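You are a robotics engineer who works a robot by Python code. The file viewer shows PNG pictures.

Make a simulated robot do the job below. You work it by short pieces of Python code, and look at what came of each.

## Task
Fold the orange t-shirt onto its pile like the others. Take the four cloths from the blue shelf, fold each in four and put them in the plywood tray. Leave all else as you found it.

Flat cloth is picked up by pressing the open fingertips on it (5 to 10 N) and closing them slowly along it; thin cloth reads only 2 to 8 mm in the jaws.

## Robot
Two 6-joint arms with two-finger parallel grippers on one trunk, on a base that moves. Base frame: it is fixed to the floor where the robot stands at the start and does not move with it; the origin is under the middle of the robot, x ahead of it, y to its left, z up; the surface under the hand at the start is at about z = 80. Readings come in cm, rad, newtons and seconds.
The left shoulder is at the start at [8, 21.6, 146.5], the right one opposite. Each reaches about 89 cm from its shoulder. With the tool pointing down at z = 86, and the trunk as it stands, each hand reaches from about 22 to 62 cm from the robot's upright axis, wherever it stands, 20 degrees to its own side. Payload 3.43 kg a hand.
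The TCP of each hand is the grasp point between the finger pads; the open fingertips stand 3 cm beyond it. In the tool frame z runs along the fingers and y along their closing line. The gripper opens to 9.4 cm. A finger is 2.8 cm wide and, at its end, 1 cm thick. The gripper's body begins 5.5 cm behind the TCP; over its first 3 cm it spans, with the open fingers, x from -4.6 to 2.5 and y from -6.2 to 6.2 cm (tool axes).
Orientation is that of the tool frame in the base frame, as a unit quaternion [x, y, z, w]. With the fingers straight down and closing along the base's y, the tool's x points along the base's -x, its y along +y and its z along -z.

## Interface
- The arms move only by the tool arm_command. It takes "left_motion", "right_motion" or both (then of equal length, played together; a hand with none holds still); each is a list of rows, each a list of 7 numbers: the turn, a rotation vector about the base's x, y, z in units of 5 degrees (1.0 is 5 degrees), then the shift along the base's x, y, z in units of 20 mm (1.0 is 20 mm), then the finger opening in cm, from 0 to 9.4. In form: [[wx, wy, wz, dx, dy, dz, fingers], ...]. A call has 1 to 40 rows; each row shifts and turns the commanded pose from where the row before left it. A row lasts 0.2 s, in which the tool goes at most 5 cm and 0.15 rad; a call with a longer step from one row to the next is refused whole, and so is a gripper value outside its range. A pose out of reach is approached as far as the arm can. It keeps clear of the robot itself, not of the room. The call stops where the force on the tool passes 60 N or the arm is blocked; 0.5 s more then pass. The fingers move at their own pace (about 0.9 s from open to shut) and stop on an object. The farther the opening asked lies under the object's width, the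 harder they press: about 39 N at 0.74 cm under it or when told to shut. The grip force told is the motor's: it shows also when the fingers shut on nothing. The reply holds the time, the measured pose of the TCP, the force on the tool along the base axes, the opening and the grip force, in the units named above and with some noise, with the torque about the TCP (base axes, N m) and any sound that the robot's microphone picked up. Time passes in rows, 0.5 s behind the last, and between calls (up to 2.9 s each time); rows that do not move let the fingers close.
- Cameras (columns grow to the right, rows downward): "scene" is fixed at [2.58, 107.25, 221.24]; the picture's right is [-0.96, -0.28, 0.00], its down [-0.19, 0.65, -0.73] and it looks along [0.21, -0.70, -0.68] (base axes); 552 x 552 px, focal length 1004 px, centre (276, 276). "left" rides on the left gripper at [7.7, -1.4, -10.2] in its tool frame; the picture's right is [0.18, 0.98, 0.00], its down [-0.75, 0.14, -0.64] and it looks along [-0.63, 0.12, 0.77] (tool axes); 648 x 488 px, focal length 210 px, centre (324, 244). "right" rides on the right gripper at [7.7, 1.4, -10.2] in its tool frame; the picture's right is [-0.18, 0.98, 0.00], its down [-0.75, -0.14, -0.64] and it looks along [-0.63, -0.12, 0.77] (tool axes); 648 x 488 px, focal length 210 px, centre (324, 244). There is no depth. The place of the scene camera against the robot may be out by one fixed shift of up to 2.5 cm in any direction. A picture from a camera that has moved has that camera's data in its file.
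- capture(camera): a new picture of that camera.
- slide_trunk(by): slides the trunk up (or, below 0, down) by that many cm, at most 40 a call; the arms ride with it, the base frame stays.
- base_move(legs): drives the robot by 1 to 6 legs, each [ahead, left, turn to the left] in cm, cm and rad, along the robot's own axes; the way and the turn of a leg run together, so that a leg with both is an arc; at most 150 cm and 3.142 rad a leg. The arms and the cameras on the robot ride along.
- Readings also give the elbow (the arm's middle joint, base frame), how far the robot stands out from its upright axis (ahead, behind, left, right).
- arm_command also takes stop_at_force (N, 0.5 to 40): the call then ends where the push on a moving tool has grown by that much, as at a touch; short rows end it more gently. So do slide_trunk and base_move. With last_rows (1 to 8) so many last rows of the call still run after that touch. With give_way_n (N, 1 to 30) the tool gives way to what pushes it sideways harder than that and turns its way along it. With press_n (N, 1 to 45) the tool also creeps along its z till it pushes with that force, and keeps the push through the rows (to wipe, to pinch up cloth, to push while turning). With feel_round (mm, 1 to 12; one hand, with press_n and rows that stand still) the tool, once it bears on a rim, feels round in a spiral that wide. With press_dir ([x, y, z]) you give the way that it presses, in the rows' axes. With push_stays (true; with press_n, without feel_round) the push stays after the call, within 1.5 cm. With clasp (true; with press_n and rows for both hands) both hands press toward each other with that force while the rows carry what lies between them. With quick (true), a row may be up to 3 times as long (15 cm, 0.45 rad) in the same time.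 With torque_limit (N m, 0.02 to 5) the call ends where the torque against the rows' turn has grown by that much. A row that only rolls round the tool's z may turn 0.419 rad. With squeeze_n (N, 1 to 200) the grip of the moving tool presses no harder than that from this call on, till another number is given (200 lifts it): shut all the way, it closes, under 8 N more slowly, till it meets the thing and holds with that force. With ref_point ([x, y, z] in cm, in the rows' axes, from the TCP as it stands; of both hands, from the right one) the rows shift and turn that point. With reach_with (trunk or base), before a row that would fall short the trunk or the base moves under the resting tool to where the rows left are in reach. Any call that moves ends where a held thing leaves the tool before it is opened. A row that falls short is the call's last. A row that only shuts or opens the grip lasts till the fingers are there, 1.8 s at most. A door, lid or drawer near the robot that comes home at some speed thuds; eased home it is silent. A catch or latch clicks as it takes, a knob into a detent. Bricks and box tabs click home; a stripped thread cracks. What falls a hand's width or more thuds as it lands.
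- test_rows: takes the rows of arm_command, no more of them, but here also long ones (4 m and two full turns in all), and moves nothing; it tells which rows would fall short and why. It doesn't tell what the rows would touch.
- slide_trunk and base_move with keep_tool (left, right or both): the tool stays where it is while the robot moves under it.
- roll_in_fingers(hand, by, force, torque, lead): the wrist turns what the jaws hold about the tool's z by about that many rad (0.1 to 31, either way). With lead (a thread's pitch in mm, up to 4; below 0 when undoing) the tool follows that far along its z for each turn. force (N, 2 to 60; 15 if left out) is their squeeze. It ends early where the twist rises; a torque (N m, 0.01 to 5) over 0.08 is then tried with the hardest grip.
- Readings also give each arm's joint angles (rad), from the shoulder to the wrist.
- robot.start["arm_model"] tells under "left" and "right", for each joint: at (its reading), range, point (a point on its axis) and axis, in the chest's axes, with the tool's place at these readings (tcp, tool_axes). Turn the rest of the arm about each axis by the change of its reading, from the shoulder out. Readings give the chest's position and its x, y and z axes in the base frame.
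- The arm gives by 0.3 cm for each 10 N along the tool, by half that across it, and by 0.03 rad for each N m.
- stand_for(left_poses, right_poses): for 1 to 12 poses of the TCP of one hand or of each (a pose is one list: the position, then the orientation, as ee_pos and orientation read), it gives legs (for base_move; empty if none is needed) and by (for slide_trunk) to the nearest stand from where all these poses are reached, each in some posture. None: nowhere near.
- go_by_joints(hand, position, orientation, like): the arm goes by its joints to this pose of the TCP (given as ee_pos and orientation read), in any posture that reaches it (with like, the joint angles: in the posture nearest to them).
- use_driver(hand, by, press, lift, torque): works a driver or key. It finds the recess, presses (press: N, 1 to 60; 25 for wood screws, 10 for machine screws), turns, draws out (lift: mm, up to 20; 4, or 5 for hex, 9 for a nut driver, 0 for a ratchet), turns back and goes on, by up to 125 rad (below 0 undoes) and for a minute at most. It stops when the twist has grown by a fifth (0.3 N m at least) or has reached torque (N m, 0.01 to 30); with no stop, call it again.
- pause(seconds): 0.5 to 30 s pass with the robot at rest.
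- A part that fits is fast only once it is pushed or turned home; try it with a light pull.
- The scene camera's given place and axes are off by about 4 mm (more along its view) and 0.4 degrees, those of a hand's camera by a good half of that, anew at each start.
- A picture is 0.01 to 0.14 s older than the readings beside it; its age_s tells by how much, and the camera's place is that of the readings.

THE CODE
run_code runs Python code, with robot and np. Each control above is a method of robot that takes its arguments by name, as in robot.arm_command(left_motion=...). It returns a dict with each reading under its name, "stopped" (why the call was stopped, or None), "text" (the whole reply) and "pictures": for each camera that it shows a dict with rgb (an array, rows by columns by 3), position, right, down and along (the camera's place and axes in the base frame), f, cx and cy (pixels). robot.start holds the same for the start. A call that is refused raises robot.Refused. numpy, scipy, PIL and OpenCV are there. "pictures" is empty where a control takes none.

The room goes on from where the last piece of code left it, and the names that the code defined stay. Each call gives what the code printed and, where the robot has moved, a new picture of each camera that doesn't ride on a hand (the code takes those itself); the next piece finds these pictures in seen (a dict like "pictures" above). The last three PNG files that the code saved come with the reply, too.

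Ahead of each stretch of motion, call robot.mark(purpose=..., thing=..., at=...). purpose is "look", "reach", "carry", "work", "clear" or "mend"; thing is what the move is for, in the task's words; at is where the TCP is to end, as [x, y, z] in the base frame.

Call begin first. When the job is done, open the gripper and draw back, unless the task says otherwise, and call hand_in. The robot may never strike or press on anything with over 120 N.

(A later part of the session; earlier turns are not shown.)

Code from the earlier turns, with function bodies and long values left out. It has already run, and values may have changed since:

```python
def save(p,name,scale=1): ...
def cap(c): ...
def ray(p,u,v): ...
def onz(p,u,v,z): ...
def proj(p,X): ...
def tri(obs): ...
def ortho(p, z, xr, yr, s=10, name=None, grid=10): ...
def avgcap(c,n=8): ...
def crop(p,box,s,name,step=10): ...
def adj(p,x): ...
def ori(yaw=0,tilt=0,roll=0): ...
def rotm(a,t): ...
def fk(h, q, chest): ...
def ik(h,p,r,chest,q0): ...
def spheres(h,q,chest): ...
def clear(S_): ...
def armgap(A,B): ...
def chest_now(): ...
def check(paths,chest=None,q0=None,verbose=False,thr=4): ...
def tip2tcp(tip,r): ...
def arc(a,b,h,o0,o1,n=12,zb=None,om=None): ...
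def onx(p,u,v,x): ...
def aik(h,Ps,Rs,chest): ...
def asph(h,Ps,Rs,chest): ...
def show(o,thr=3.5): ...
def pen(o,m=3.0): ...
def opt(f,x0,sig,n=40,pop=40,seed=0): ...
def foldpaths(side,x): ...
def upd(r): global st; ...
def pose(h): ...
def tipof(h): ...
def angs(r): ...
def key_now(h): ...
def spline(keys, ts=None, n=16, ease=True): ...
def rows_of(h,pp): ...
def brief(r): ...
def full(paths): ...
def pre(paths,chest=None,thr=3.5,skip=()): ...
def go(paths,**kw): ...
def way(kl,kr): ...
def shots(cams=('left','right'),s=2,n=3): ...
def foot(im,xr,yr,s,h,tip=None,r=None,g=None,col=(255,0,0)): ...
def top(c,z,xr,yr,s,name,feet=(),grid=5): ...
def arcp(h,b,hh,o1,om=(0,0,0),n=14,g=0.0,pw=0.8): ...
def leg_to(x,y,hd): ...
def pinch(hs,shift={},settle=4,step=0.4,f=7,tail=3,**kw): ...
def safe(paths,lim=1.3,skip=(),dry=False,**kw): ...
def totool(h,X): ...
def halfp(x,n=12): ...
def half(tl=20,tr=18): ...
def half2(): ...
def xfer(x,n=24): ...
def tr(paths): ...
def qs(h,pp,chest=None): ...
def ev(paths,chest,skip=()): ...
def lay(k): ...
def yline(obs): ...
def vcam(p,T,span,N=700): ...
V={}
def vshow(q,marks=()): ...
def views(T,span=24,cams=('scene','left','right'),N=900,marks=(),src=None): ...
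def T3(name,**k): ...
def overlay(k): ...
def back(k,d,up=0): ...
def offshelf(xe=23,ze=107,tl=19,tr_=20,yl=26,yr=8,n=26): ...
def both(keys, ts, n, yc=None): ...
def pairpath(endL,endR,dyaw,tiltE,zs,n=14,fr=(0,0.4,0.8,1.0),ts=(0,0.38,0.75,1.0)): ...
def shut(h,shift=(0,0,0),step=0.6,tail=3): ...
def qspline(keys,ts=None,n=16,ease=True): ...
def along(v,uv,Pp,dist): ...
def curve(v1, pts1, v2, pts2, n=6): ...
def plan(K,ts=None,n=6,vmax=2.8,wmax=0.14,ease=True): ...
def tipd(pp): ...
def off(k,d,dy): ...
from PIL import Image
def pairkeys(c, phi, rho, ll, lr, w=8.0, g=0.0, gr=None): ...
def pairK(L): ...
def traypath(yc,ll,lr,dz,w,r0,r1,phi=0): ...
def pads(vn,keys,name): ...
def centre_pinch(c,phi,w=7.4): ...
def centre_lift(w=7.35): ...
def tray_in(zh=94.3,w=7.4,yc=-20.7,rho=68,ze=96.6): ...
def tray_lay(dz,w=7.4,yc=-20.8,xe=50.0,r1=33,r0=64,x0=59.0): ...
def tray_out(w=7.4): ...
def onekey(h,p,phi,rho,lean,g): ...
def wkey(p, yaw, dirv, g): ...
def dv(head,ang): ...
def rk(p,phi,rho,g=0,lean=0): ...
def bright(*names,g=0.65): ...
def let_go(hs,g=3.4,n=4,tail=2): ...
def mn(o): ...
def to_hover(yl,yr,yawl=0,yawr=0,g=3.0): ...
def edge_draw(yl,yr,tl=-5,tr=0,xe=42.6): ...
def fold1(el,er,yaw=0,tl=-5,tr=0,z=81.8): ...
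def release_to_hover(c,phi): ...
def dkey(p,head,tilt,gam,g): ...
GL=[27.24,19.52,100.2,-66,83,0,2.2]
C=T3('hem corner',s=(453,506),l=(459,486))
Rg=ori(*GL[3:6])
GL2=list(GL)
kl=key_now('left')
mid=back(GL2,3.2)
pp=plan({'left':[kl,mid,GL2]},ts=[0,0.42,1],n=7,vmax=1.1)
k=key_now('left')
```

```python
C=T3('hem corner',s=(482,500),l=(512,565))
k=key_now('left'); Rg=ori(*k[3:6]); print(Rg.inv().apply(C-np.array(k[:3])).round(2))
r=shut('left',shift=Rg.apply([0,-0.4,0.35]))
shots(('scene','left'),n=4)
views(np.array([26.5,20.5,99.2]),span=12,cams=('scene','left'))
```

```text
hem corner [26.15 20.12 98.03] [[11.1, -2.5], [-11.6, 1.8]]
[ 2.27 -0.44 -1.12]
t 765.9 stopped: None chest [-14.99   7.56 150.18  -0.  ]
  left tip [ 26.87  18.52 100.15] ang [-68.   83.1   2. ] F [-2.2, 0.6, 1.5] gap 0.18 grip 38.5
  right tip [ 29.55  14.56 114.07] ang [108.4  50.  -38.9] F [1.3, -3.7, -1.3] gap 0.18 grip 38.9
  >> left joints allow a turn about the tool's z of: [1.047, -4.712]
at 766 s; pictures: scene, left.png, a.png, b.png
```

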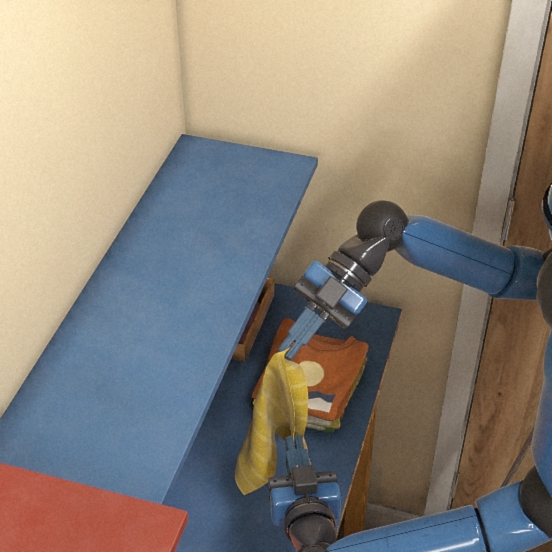

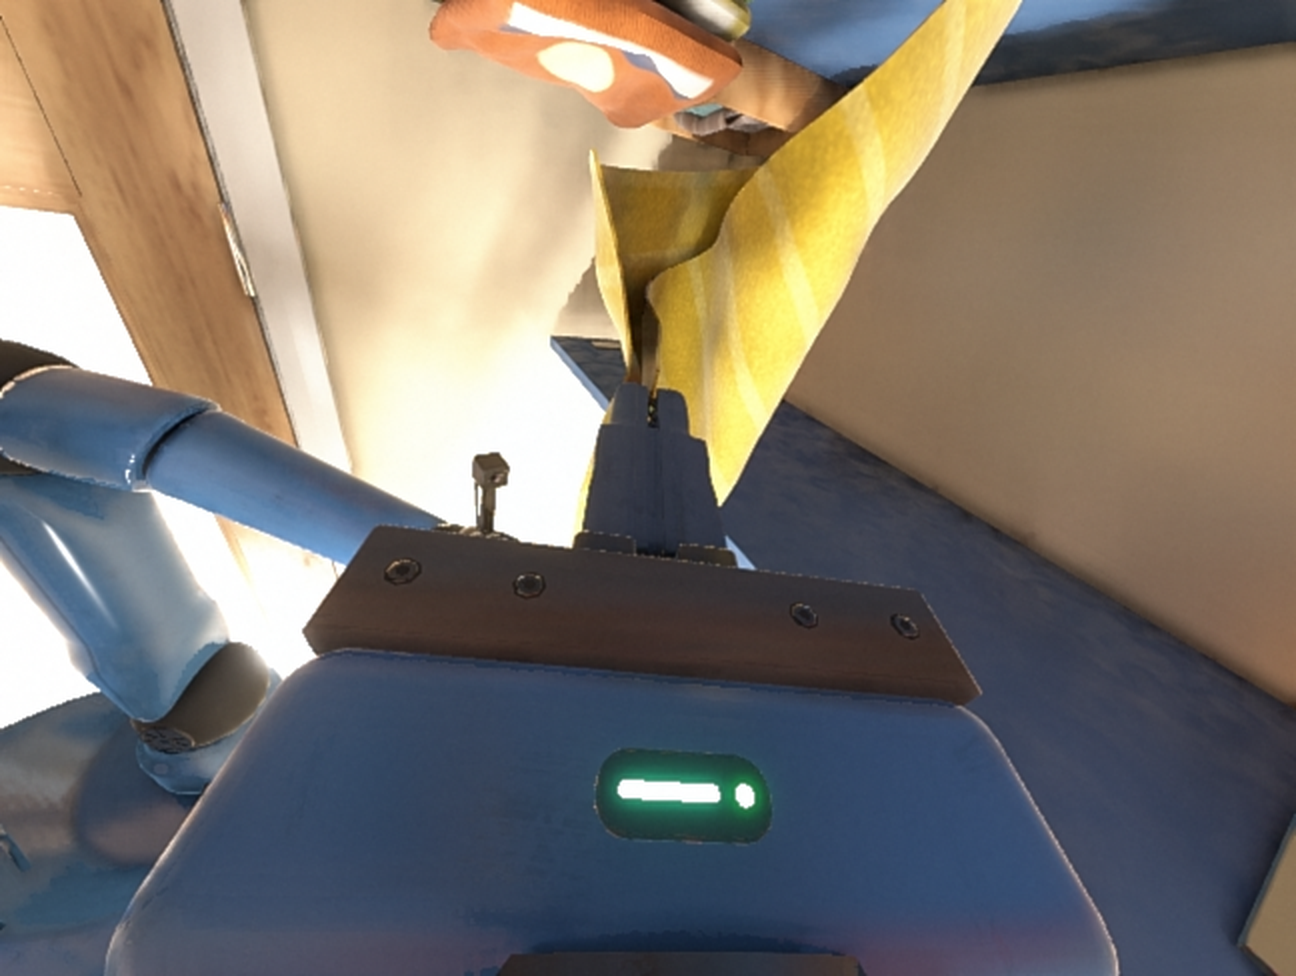

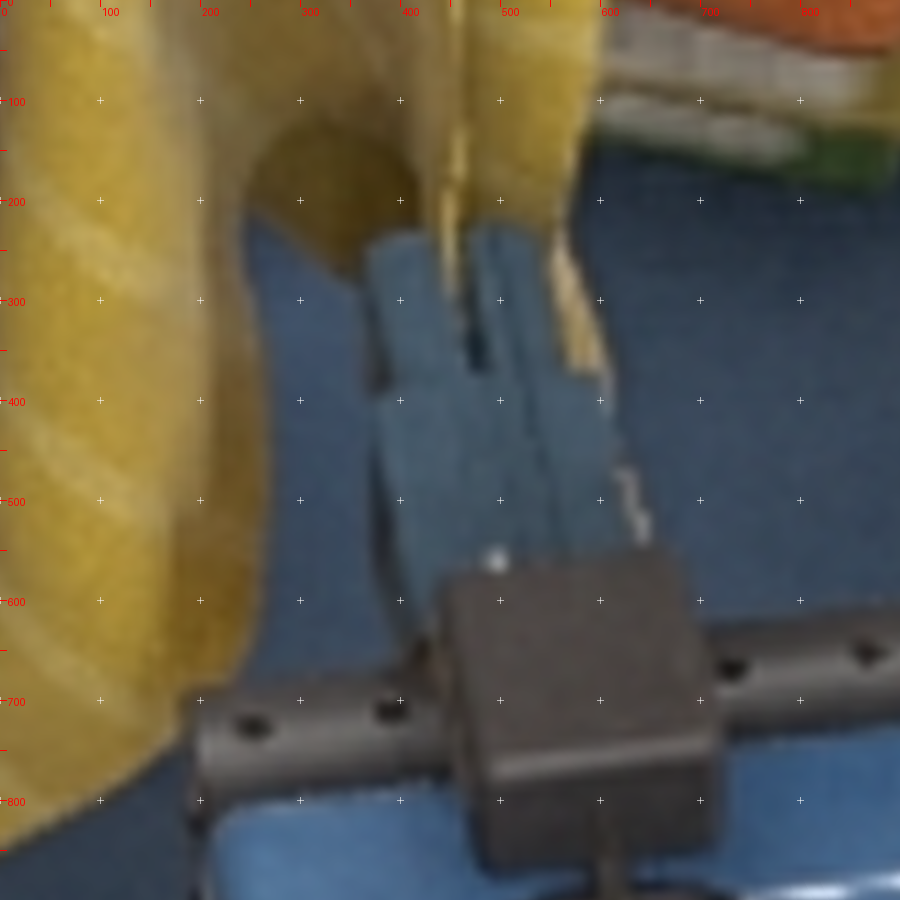

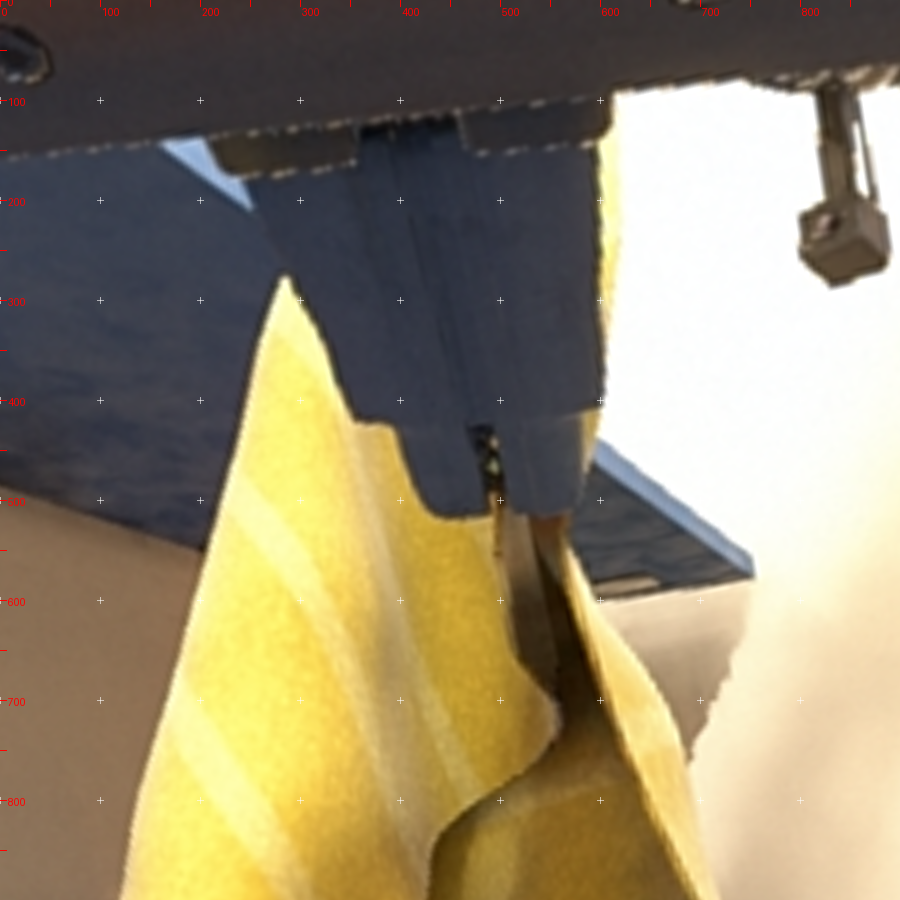

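```python
kl,kr=key_now('left'),key_now('right')
def edged(pp): return [round(float(np.linalg.norm((a[0]+a[1].apply([-1.4,0,1.7]))-(b[0]+b[1].apply([-1.4,0,1.7])))),1) for a,b in zip(pp['left'],pp['right'])]
KL=[kl,[25.3,22.3,103.2,-74,58,9,0],[23,25.6,106.3,-83,26,19,0],[21,27.3,108,-90,-3,27,0]]
KR=[kr,[27.3,12.4,113,102,35,-35,0],[24,9.7,110.6,95,15,-30,0],[21,8.0,108,90,-3,-27,0]]
pp=plan({'left':KL,'right':KR},[0,1,2,3],n=14,vmax=2.2,wmax=0.14)
print(tipd(pp)); print(edged(pp))
safe(pp,dry=True)
```

```text
[14.7, 14.6, 14.4, 14.2, 14.1, 14.0, 14.0, 14.1, 14.5, 15.0, 15.6, 16.3, 16.9, 17.5, 18.0, 18.5, 18.8, 19.1, 19.3]
[15.2, 15.0, 14.8, 14.5, 14.3, 14.0, 13.9, 13.8, 13.8, 14.0, 14.3, 14.6, 14.9, 15.3, 15.6, 15.9, 16.1, 16.3, 16.4]
{'l:joint': (0.5, 18, 'j4'), 'r:joint': (2.3, 18, 'j6'), 'r:in:joint': (1.5, 18, 'j1')}
   left rows 18 max step 1.23 0.133
   right rows 18 max step 0.99 0.085
ok (dry)
at 766 s; pictures: scene
```

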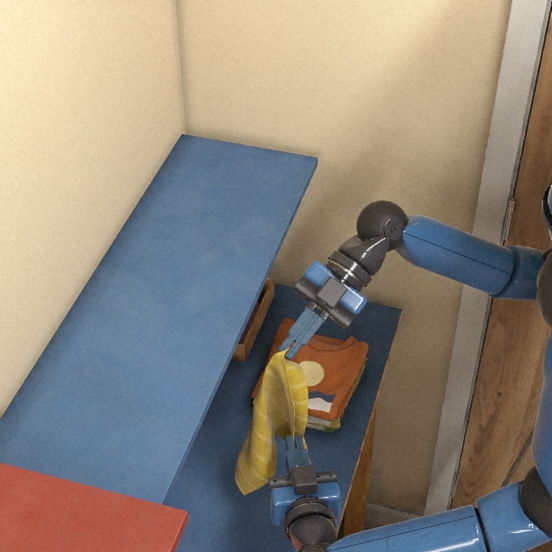

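```python
robot.mark(purpose='work',thing='yellow cloth: spread it between both hands',at=[19.6,8.0,110.7])
r=safe(pp)
shots(('scene','left','right'),n=3)
views(np.array([22,17.5,98]),span=40)
```

```text
{'l:joint': (0.5, 18, 'j4'), 'r:joint': (2.3, 18, 'j6'), 'r:in:joint': (1.5, 18, 'j1')}
   left rows 18 max step 1.23 0.133
   right rows 18 max step 0.99 0.085
t 770.5 stopped: None chest [-14.99   7.57 150.18  -0.  ]
  left tip [ 20.96  27.28 108.  ] ang [-90.3  -3.2  26.9] F [-0.1, -0.1, 0.3] gap 0.18 grip 38.6
  right tip [ 21.02   7.97 108.04] ang [ 90.2  -3.2 -26.8] F [-0.1, 0.5, -0.7] gap 0.18 grip 38.6
  >> left joints allow a turn about the tool's z of: [1.396, -4.363]
  >> right joints allow a turn about the tool's z of: [3.84, -2.094]
at 771 s; pictures: scene, a.png, b.png, c.png
```

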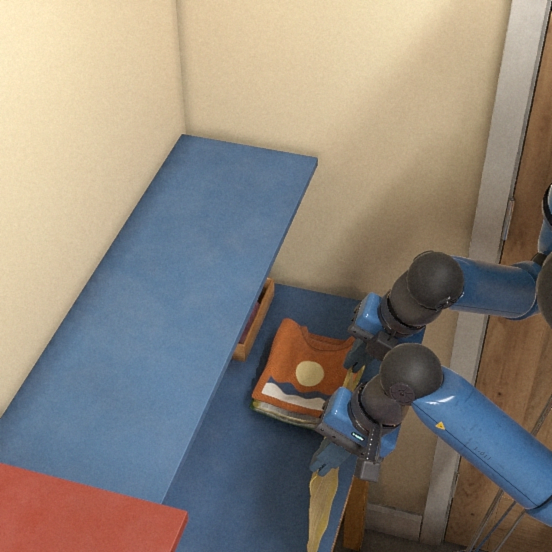

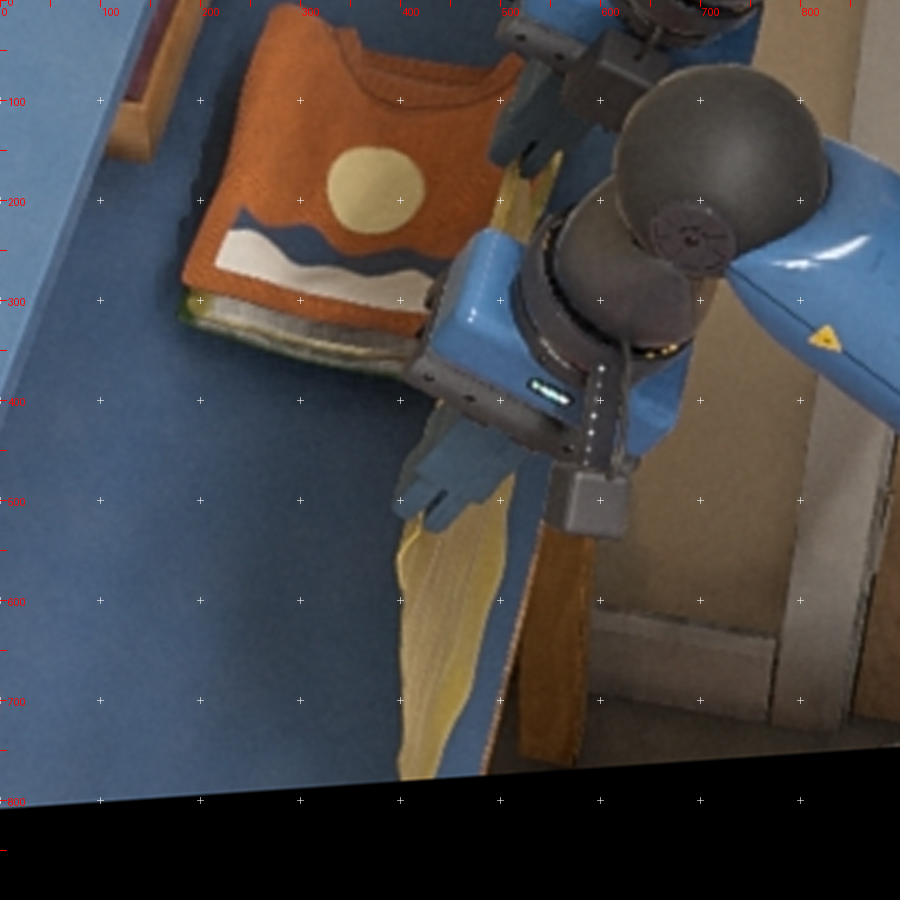

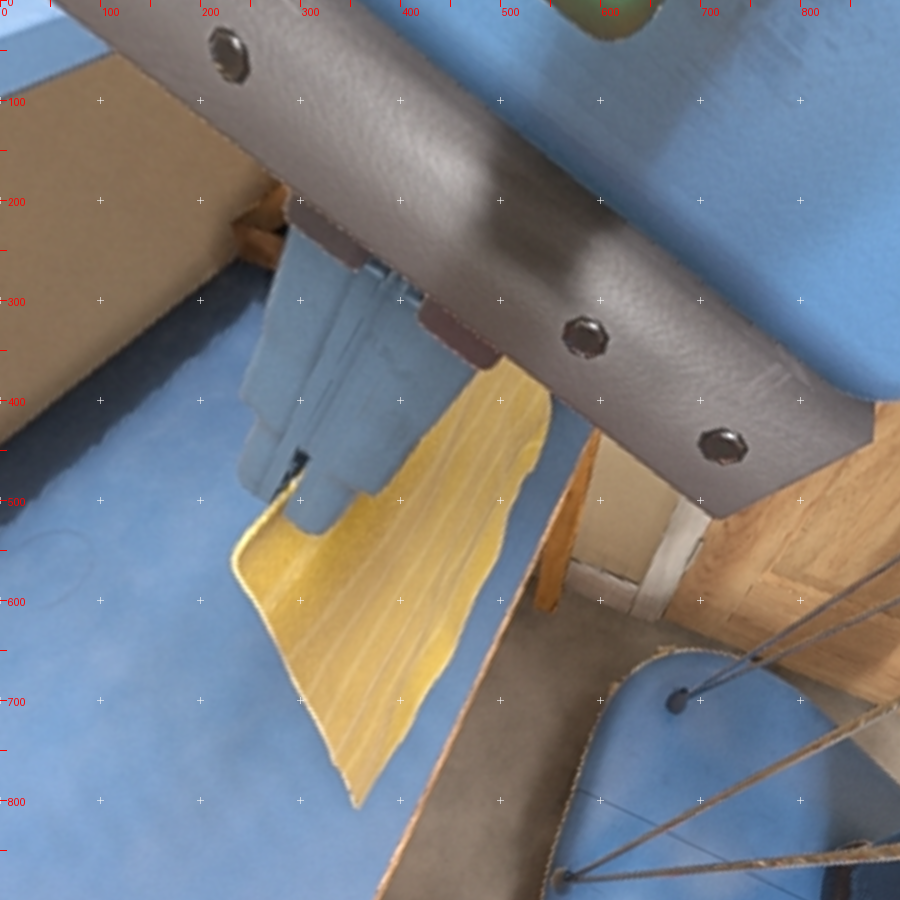

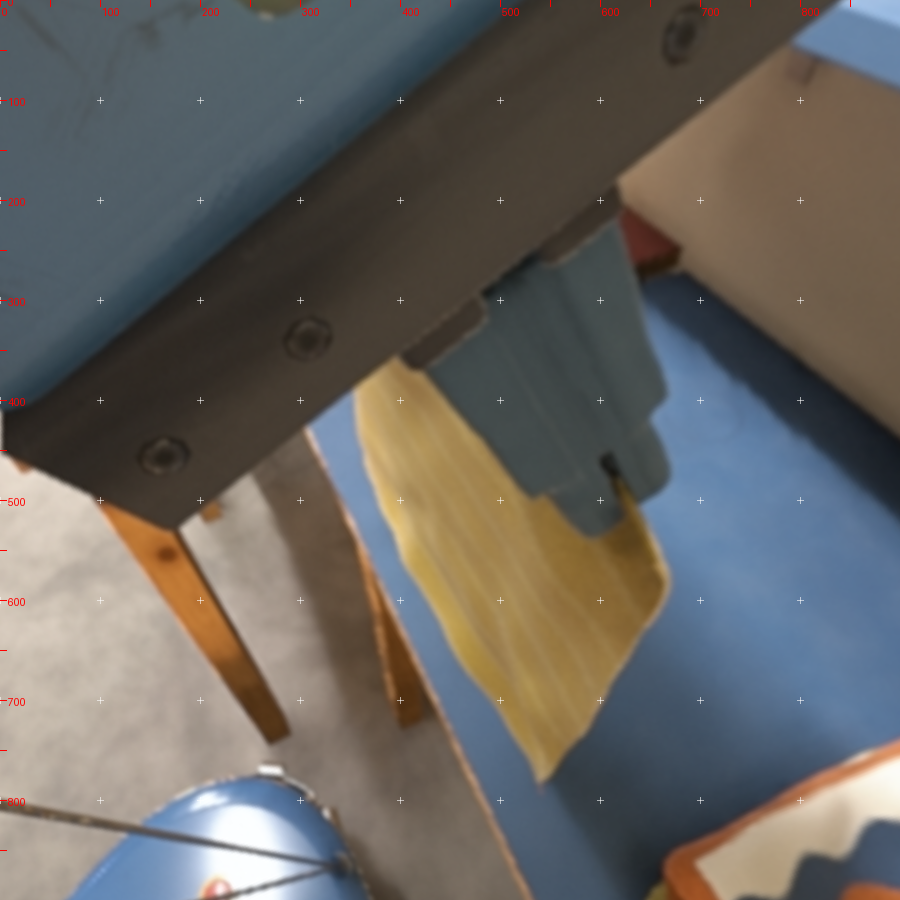

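```python
for tl,tr in [(-3,0),(0,0)]:
    pp=edge_draw(27.4,7.85,tl,tr,42.8); print(tl,tr,edged(pp)[::4]); safe(pp,dry=True,skip=('table',))
    o=ev(full(pp),chest_now(),()); print({k:v for k,v in o.items() if 'table' in k})
```

```text
-3 0 [16.4, 16.6, 16.7, 16.7, 16.7, 16.7, 16.7]
{'l:joint': (0.4, 2, 'j4'), 'r:joint': (2.2, 1, 'j6'), 'r:in:joint': (0.8, 5, 'j1')}
   left rows 27 max step 3.01 0.069
   right rows 27 max step 3.01 0.07
ok (dry)
{'l:table': (np.float64(10.3040660576634), np.int64(27), 'body'), 'l:redtable': (np.float64(14.322087928982764), np.int64(27), 'cam'), 'r:table': (np.float64(10.366497542769219), np.int64(27), 'body'), 'r:redtable': (np.float64(32.3895307272133), np.int64(27), 'body')}
0 0 [16.4, 16.6, 16.8, 16.8, 16.8, 16.8, 16.8]
{'l:joint': (0.4, 2, 'j4'), 'r:joint': (2.2, 1, 'j6'), 'r:in:joint': (0.8, 5, 'j1')}
   left rows 27 max step 3.01 0.07
   right rows 27 max step 3.01 0.07
ok (dry)
{'l:table': (np.float64(10.366497542769219), np.int64(27), 'body'), 'l:redtable': (np.float64(13.655535579570959), np.int64(27), 'cam'), 'r:table': (np.float64(10.366497542769219), np.int64(27), 'body'), 'r:redtable': (np.float64(32.3895307272133), np.int64(27), 'body')}
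at 771 s; pictures: scene
```

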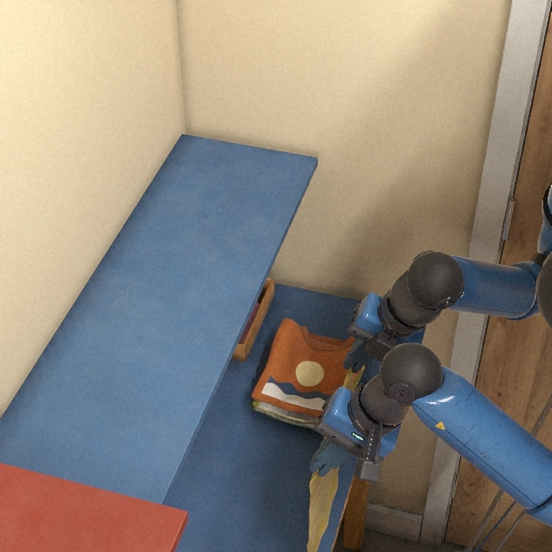

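```python
pp=edge_draw(27.4,7.85,-1,0,43.4)
robot.mark(purpose='work',thing='yellow cloth: draw it flat onto the table',at=[42.0,7.85,87.3])
r=safe(pp,skip=('table',))
shots(('scene','left','right'),n=4)
top('scene',80.3,(14,48),(0,36),24,'a.png')
top('left',80.3,(14,48),(0,36),24,'b.png')
top('right',80.3,(14,48),(0,36),24,'c.png')
```

```text
{'l:joint': (0.4, 2, 'j4'), 'l:shelf': (3.4, 27, 'ball'), 'r:joint': (2.2, 1, 'j6'), 'r:shelf': (3.4, 27, 'ball'), 'r:in:joint': (0.8, 5, 'j1')}
   left rows 27 max step 3.01 0.069
   right rows 27 max step 3.01 0.07
t 776.9 stopped: None chest [-14.93   7.57 150.18  -0.  ]
  left tip [43.42 27.37 84.52] ang [-89.6  -0.7  26.9] F [-1.7, -1.7, 0.4] gap 0.18 grip 39.0
  right tip [43.39  7.89 84.57] ang [ 90.    0.1 -26.9] F [0.8, 2.8, -1.3] gap 0.18 grip 38.4
  >> left joints allow a turn about the tool's z of: [1.396, -4.363]
  >> right joints allow a turn about the tool's z of: [3.84, -2.094]
at 777 s; pictures: scene, a.png, b.png, c.png
```

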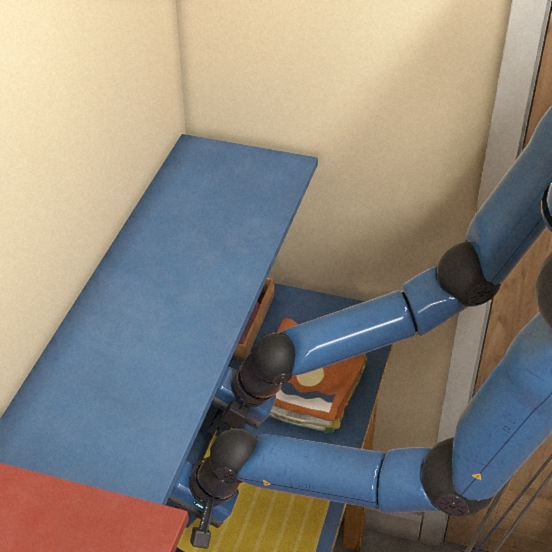

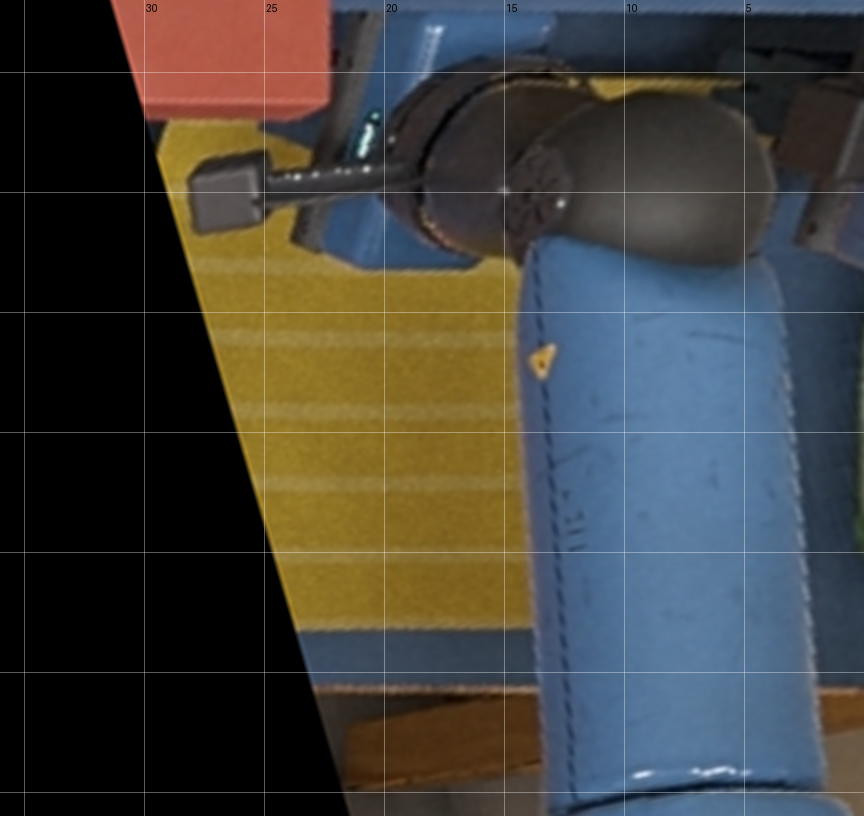

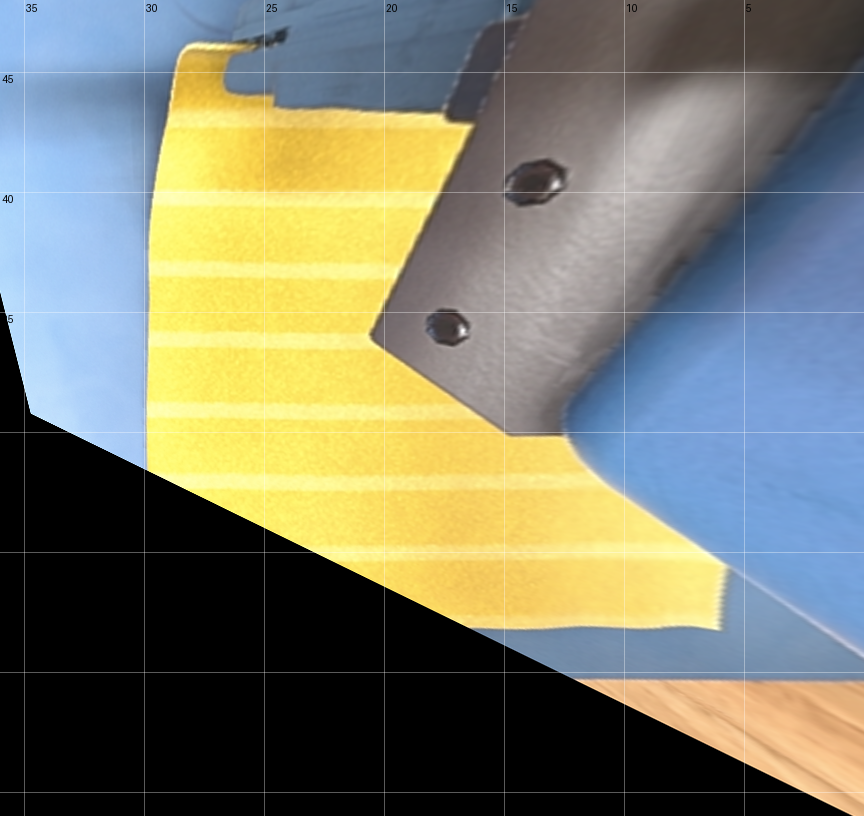

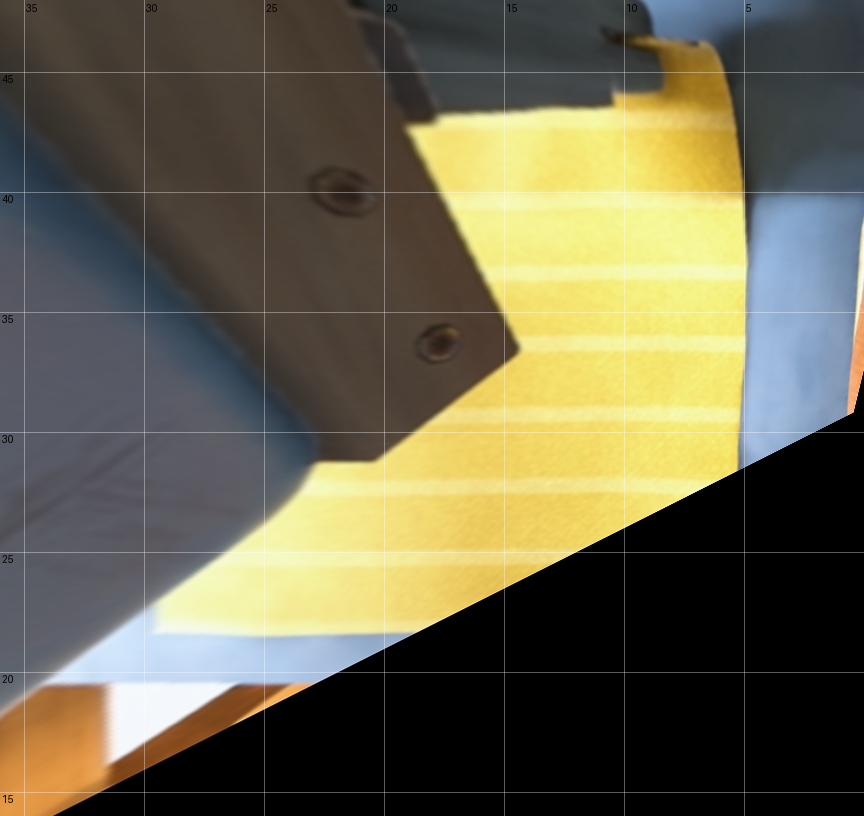

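```python
pp=fold1((23.15,27.45),(23.1,7.92),0,-1,0)
print(edged(pp))
robot.mark(purpose='work',thing='yellow cloth: first fold',at=[21.5,7.9,84.3])
r=safe(pp,skip=('table',))
shots(('scene','left','right'),n=4)
top('scene',80.5,(14,40),(2,34),28,'a.png')
views(np.array([22.5,28.5,81]),span=14,cams=('left',)); Image.open('a.png').save('b.png')
views(np.array([22.5,6.5,81]),span=14,cams=('right',)); Image.open('a.png').save('c.png')
top('scene',80.5,(14,40),(2,34),28,'a.png')
```

```text
[16.7, 16.7, 16.7, 16.7, 16.7, 16.7, 16.7, 16.7, 16.7, 16.7, 16.7, 16.7, 16.7, 16.7, 16.7, 16.7]
{'l:shelf': (3.4, 0, 'ball'), 'r:shelf': (3.4, 0, 'ball'), 'r:in:joint': (1.9, 15, 'j1')}
   left rows 15 max step 2.24 0.024
   right rows 15 max step 2.24 0.024
t 780.2 stopped: None chest [-15.     7.57 150.18  -0.  ]
  left tip [23.11 27.45 81.83] ang [-90.2  -1.   32.9] F [0.2, -4.7, 2.2] gap 0.18 grip 39.5
  right tip [23.11  7.87 81.86] ang [ 90.1  -0.  -32.8] F [2.2, 3.2, -0.5] gap 0.18 grip 38.7
  >> left joints allow a turn about the tool's z of: [1.571, -4.363]
  >> right joints allow a turn about the tool's z of: [3.316, -2.443]
at 780 s; pictures: scene, b.png, c.png, a.png
```

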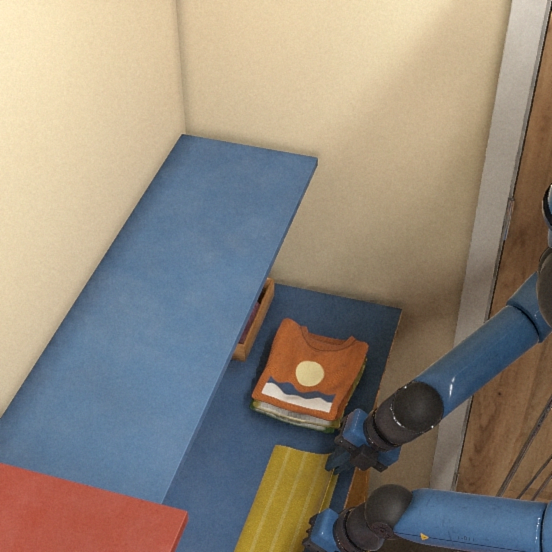

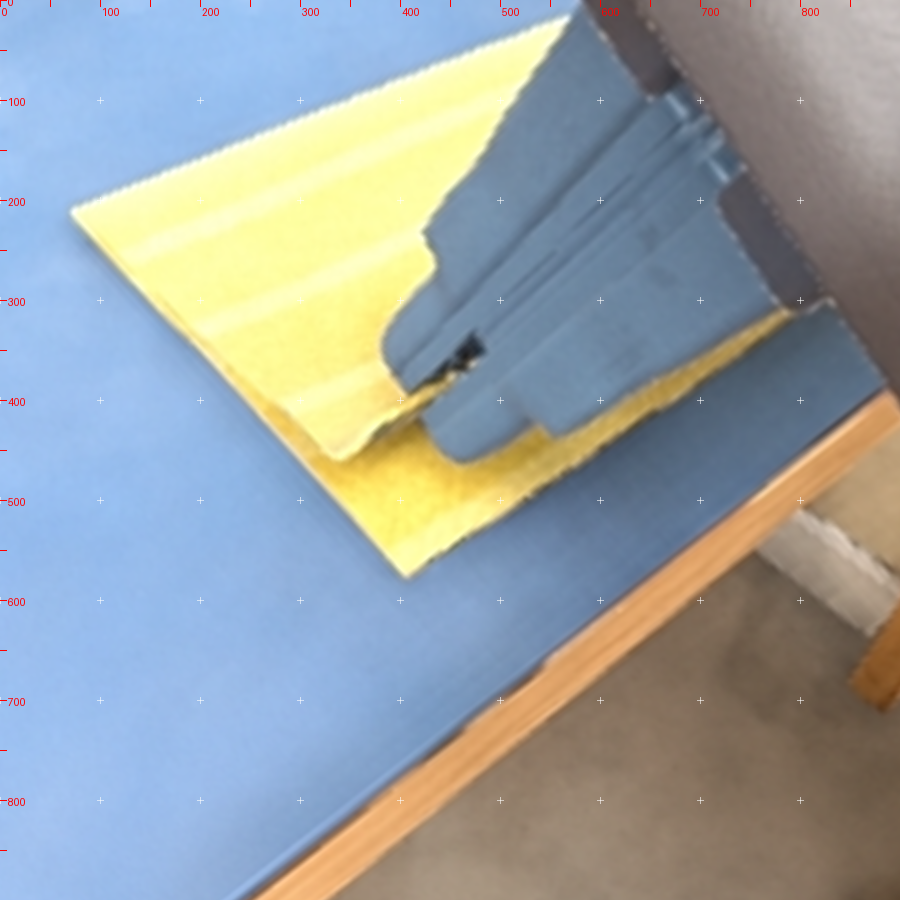

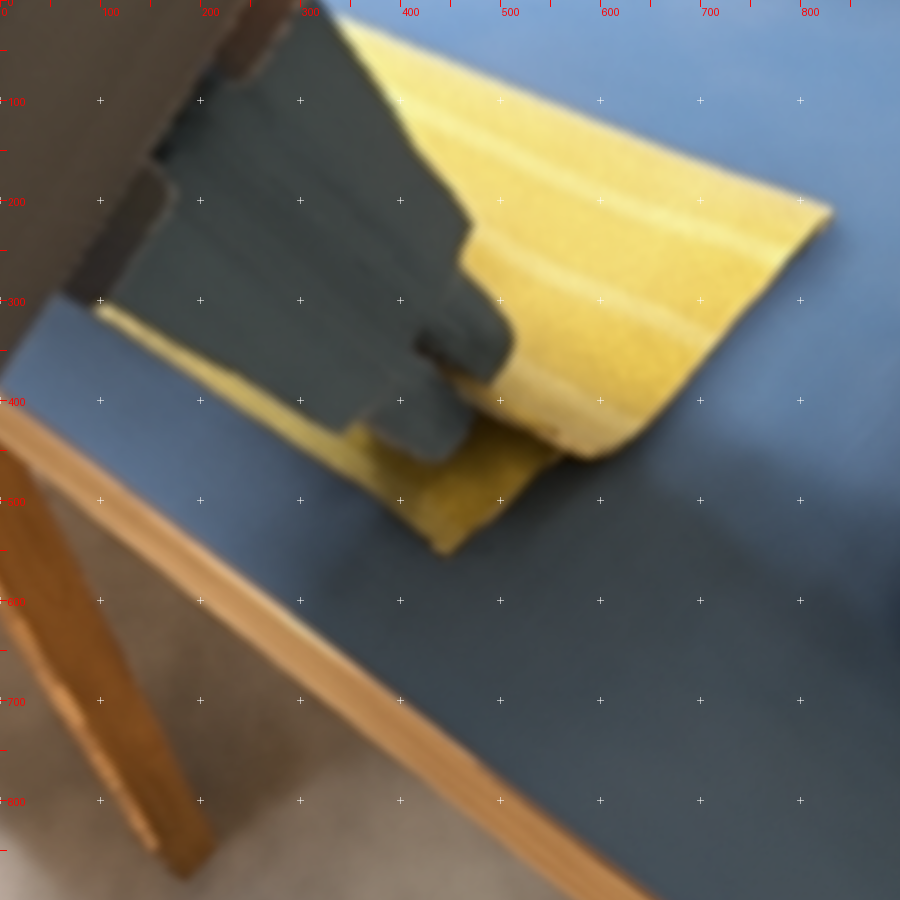

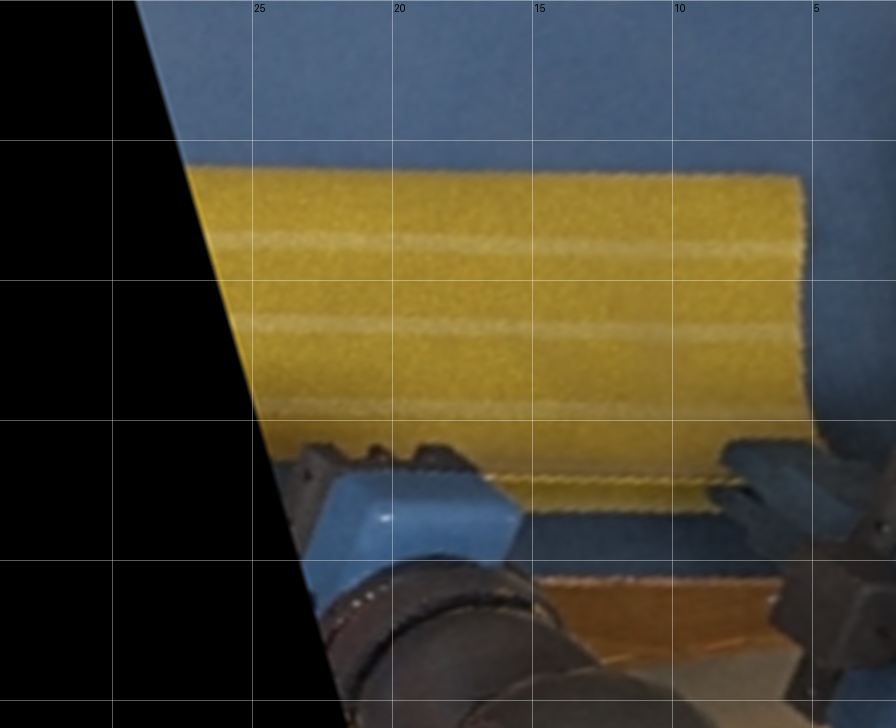

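```python
pp=release_to_hover((27.7,17.6),89.5)
robot.mark(purpose='reach',thing='yellow cloth: middle of the folded strip',at=[31.4,16.2,87.5])
r=safe(pp,skip=('table',))
shots(('scene','left','right'),n=4)
top('scene',80.5,(16,40),(2,34),28,'a.png')
top('left',80.5,(16,40),(2,34),28,'b.png')
top('right',80.5,(16,40),(2,34),28,'c.png')
```

```text
{'arms': (1.7, 20, 'body/body'), 'r:in:joint': (1.6, 8, 'j1')}
   left rows 25 max step 1.33 0.142
   right rows 25 max step 2.17 0.138
t 786.5 stopped: None chest [-14.99   7.56 150.18  -0.  ]
  left tip [23.97 17.7  84.5 ] ang [-0.3 29.5 -0.3] F [-1.4, 2.0, 1.1] gap 7.68 grip 0.0
  right tip [31.45 17.49 84.44] ang [179.2  -9.4  -0.3] F [1.1, 0.2, -1.1] gap 7.65 grip 0.1
  >> left joints allow a turn about the tool's z of: [2.967, -2.269]
  >> right joints allow a turn about the tool's z of: [5.236, -0.524]
at 787 s; pictures: scene, a.png, b.png, c.png
```

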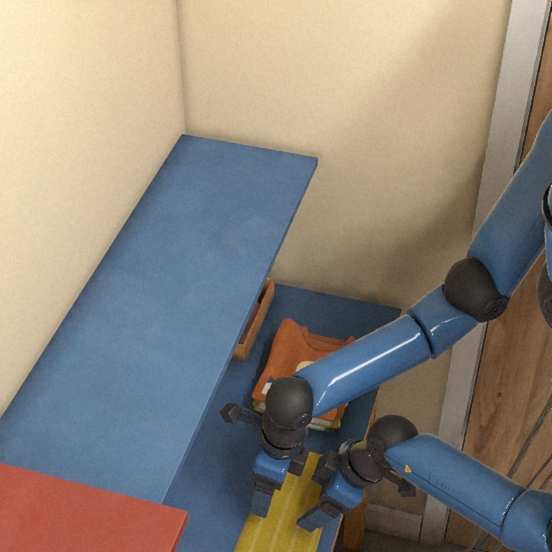

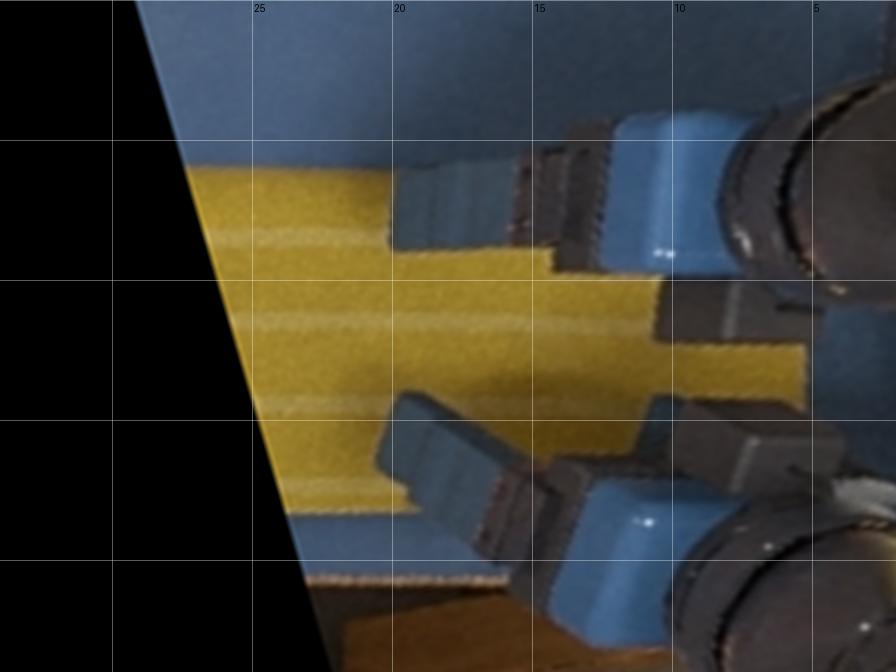

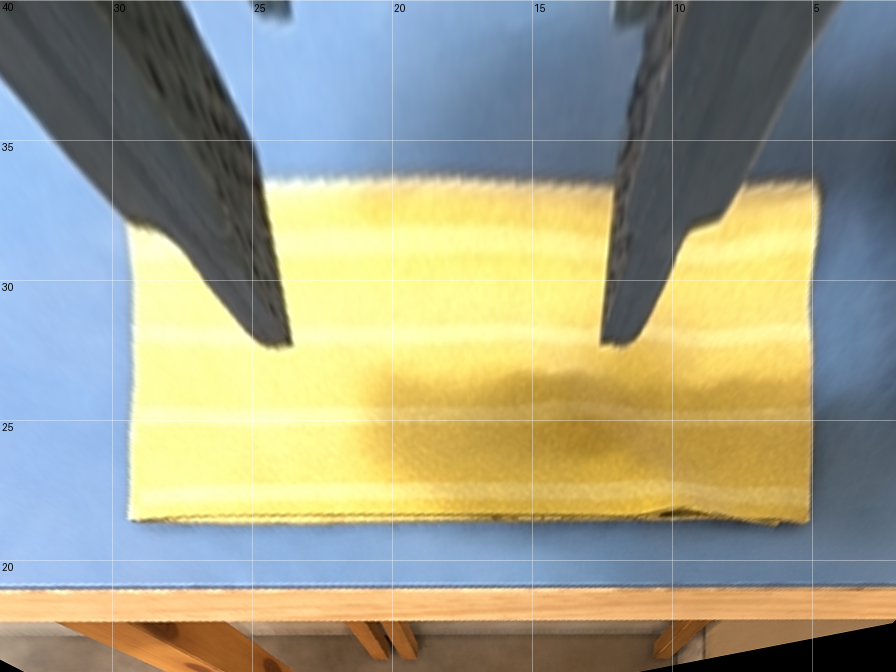

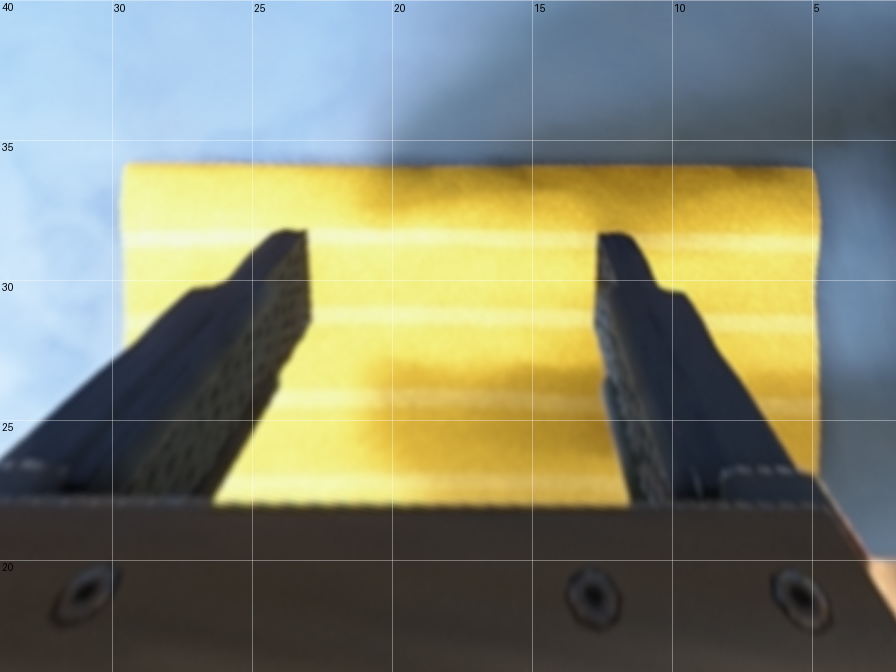

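```python
robot.mark(purpose='work',thing='yellow cloth: pinch the middle for the second fold',at=[31.0,17.25,83.8])
r=centre_pinch((27.75,17.25),90)
shots(('scene','left','right'),n=4)
views(np.array([27.7,17.25,81.5]),span=26)
```

```text
{'r:reach': (2.7, 4, ''), 'arms': (1.8, 4, 'body/body')}
   left rows 4 max step 1.01 0.004
   right rows 4 max step 1.12 0.005
t 787.9 stopped: None chest [-15.     7.56 150.18  -0.  ]
  left tip [24.11 17.3  81.23] ang [-0.1 30.   0.5] F [-0.6, 0.6, 1.4] gap 7.68 grip 0.0
  right tip [31.39 17.28 80.82] ang [-1.798e+02 -8.900e+00 -1.000e-01] F [0.5, 1.0, -1.4] gap 7.65 grip 0.1
  >> left joints allow a turn about the tool's z of: [2.793, -2.269]
  >> right joints allow a turn about the tool's z of: [5.236, -0.524]
t 794.8 stopped: None chest [-15.19   7.52 150.18  -0.  ]
  left tip [24.12 17.17 80.93] ang [-0.3 30.7  0.2] F [-0.8, -0.2, 8.2] gap 0.51 grip 37.1
  right tip [31.49 17.45 80.6 ] ang [-179.6   -8.9   -0.5] F [-1.8, -0.9, 9.1] gap 0.66 grip 25.6
  >> left joints allow a turn about the tool's z of: [2.793, -2.269]
  >> right joints allow a turn about the tool's z of: [5.236, -0.524]
at 795 s; pictures: scene, a.png, b.png, c.png
```

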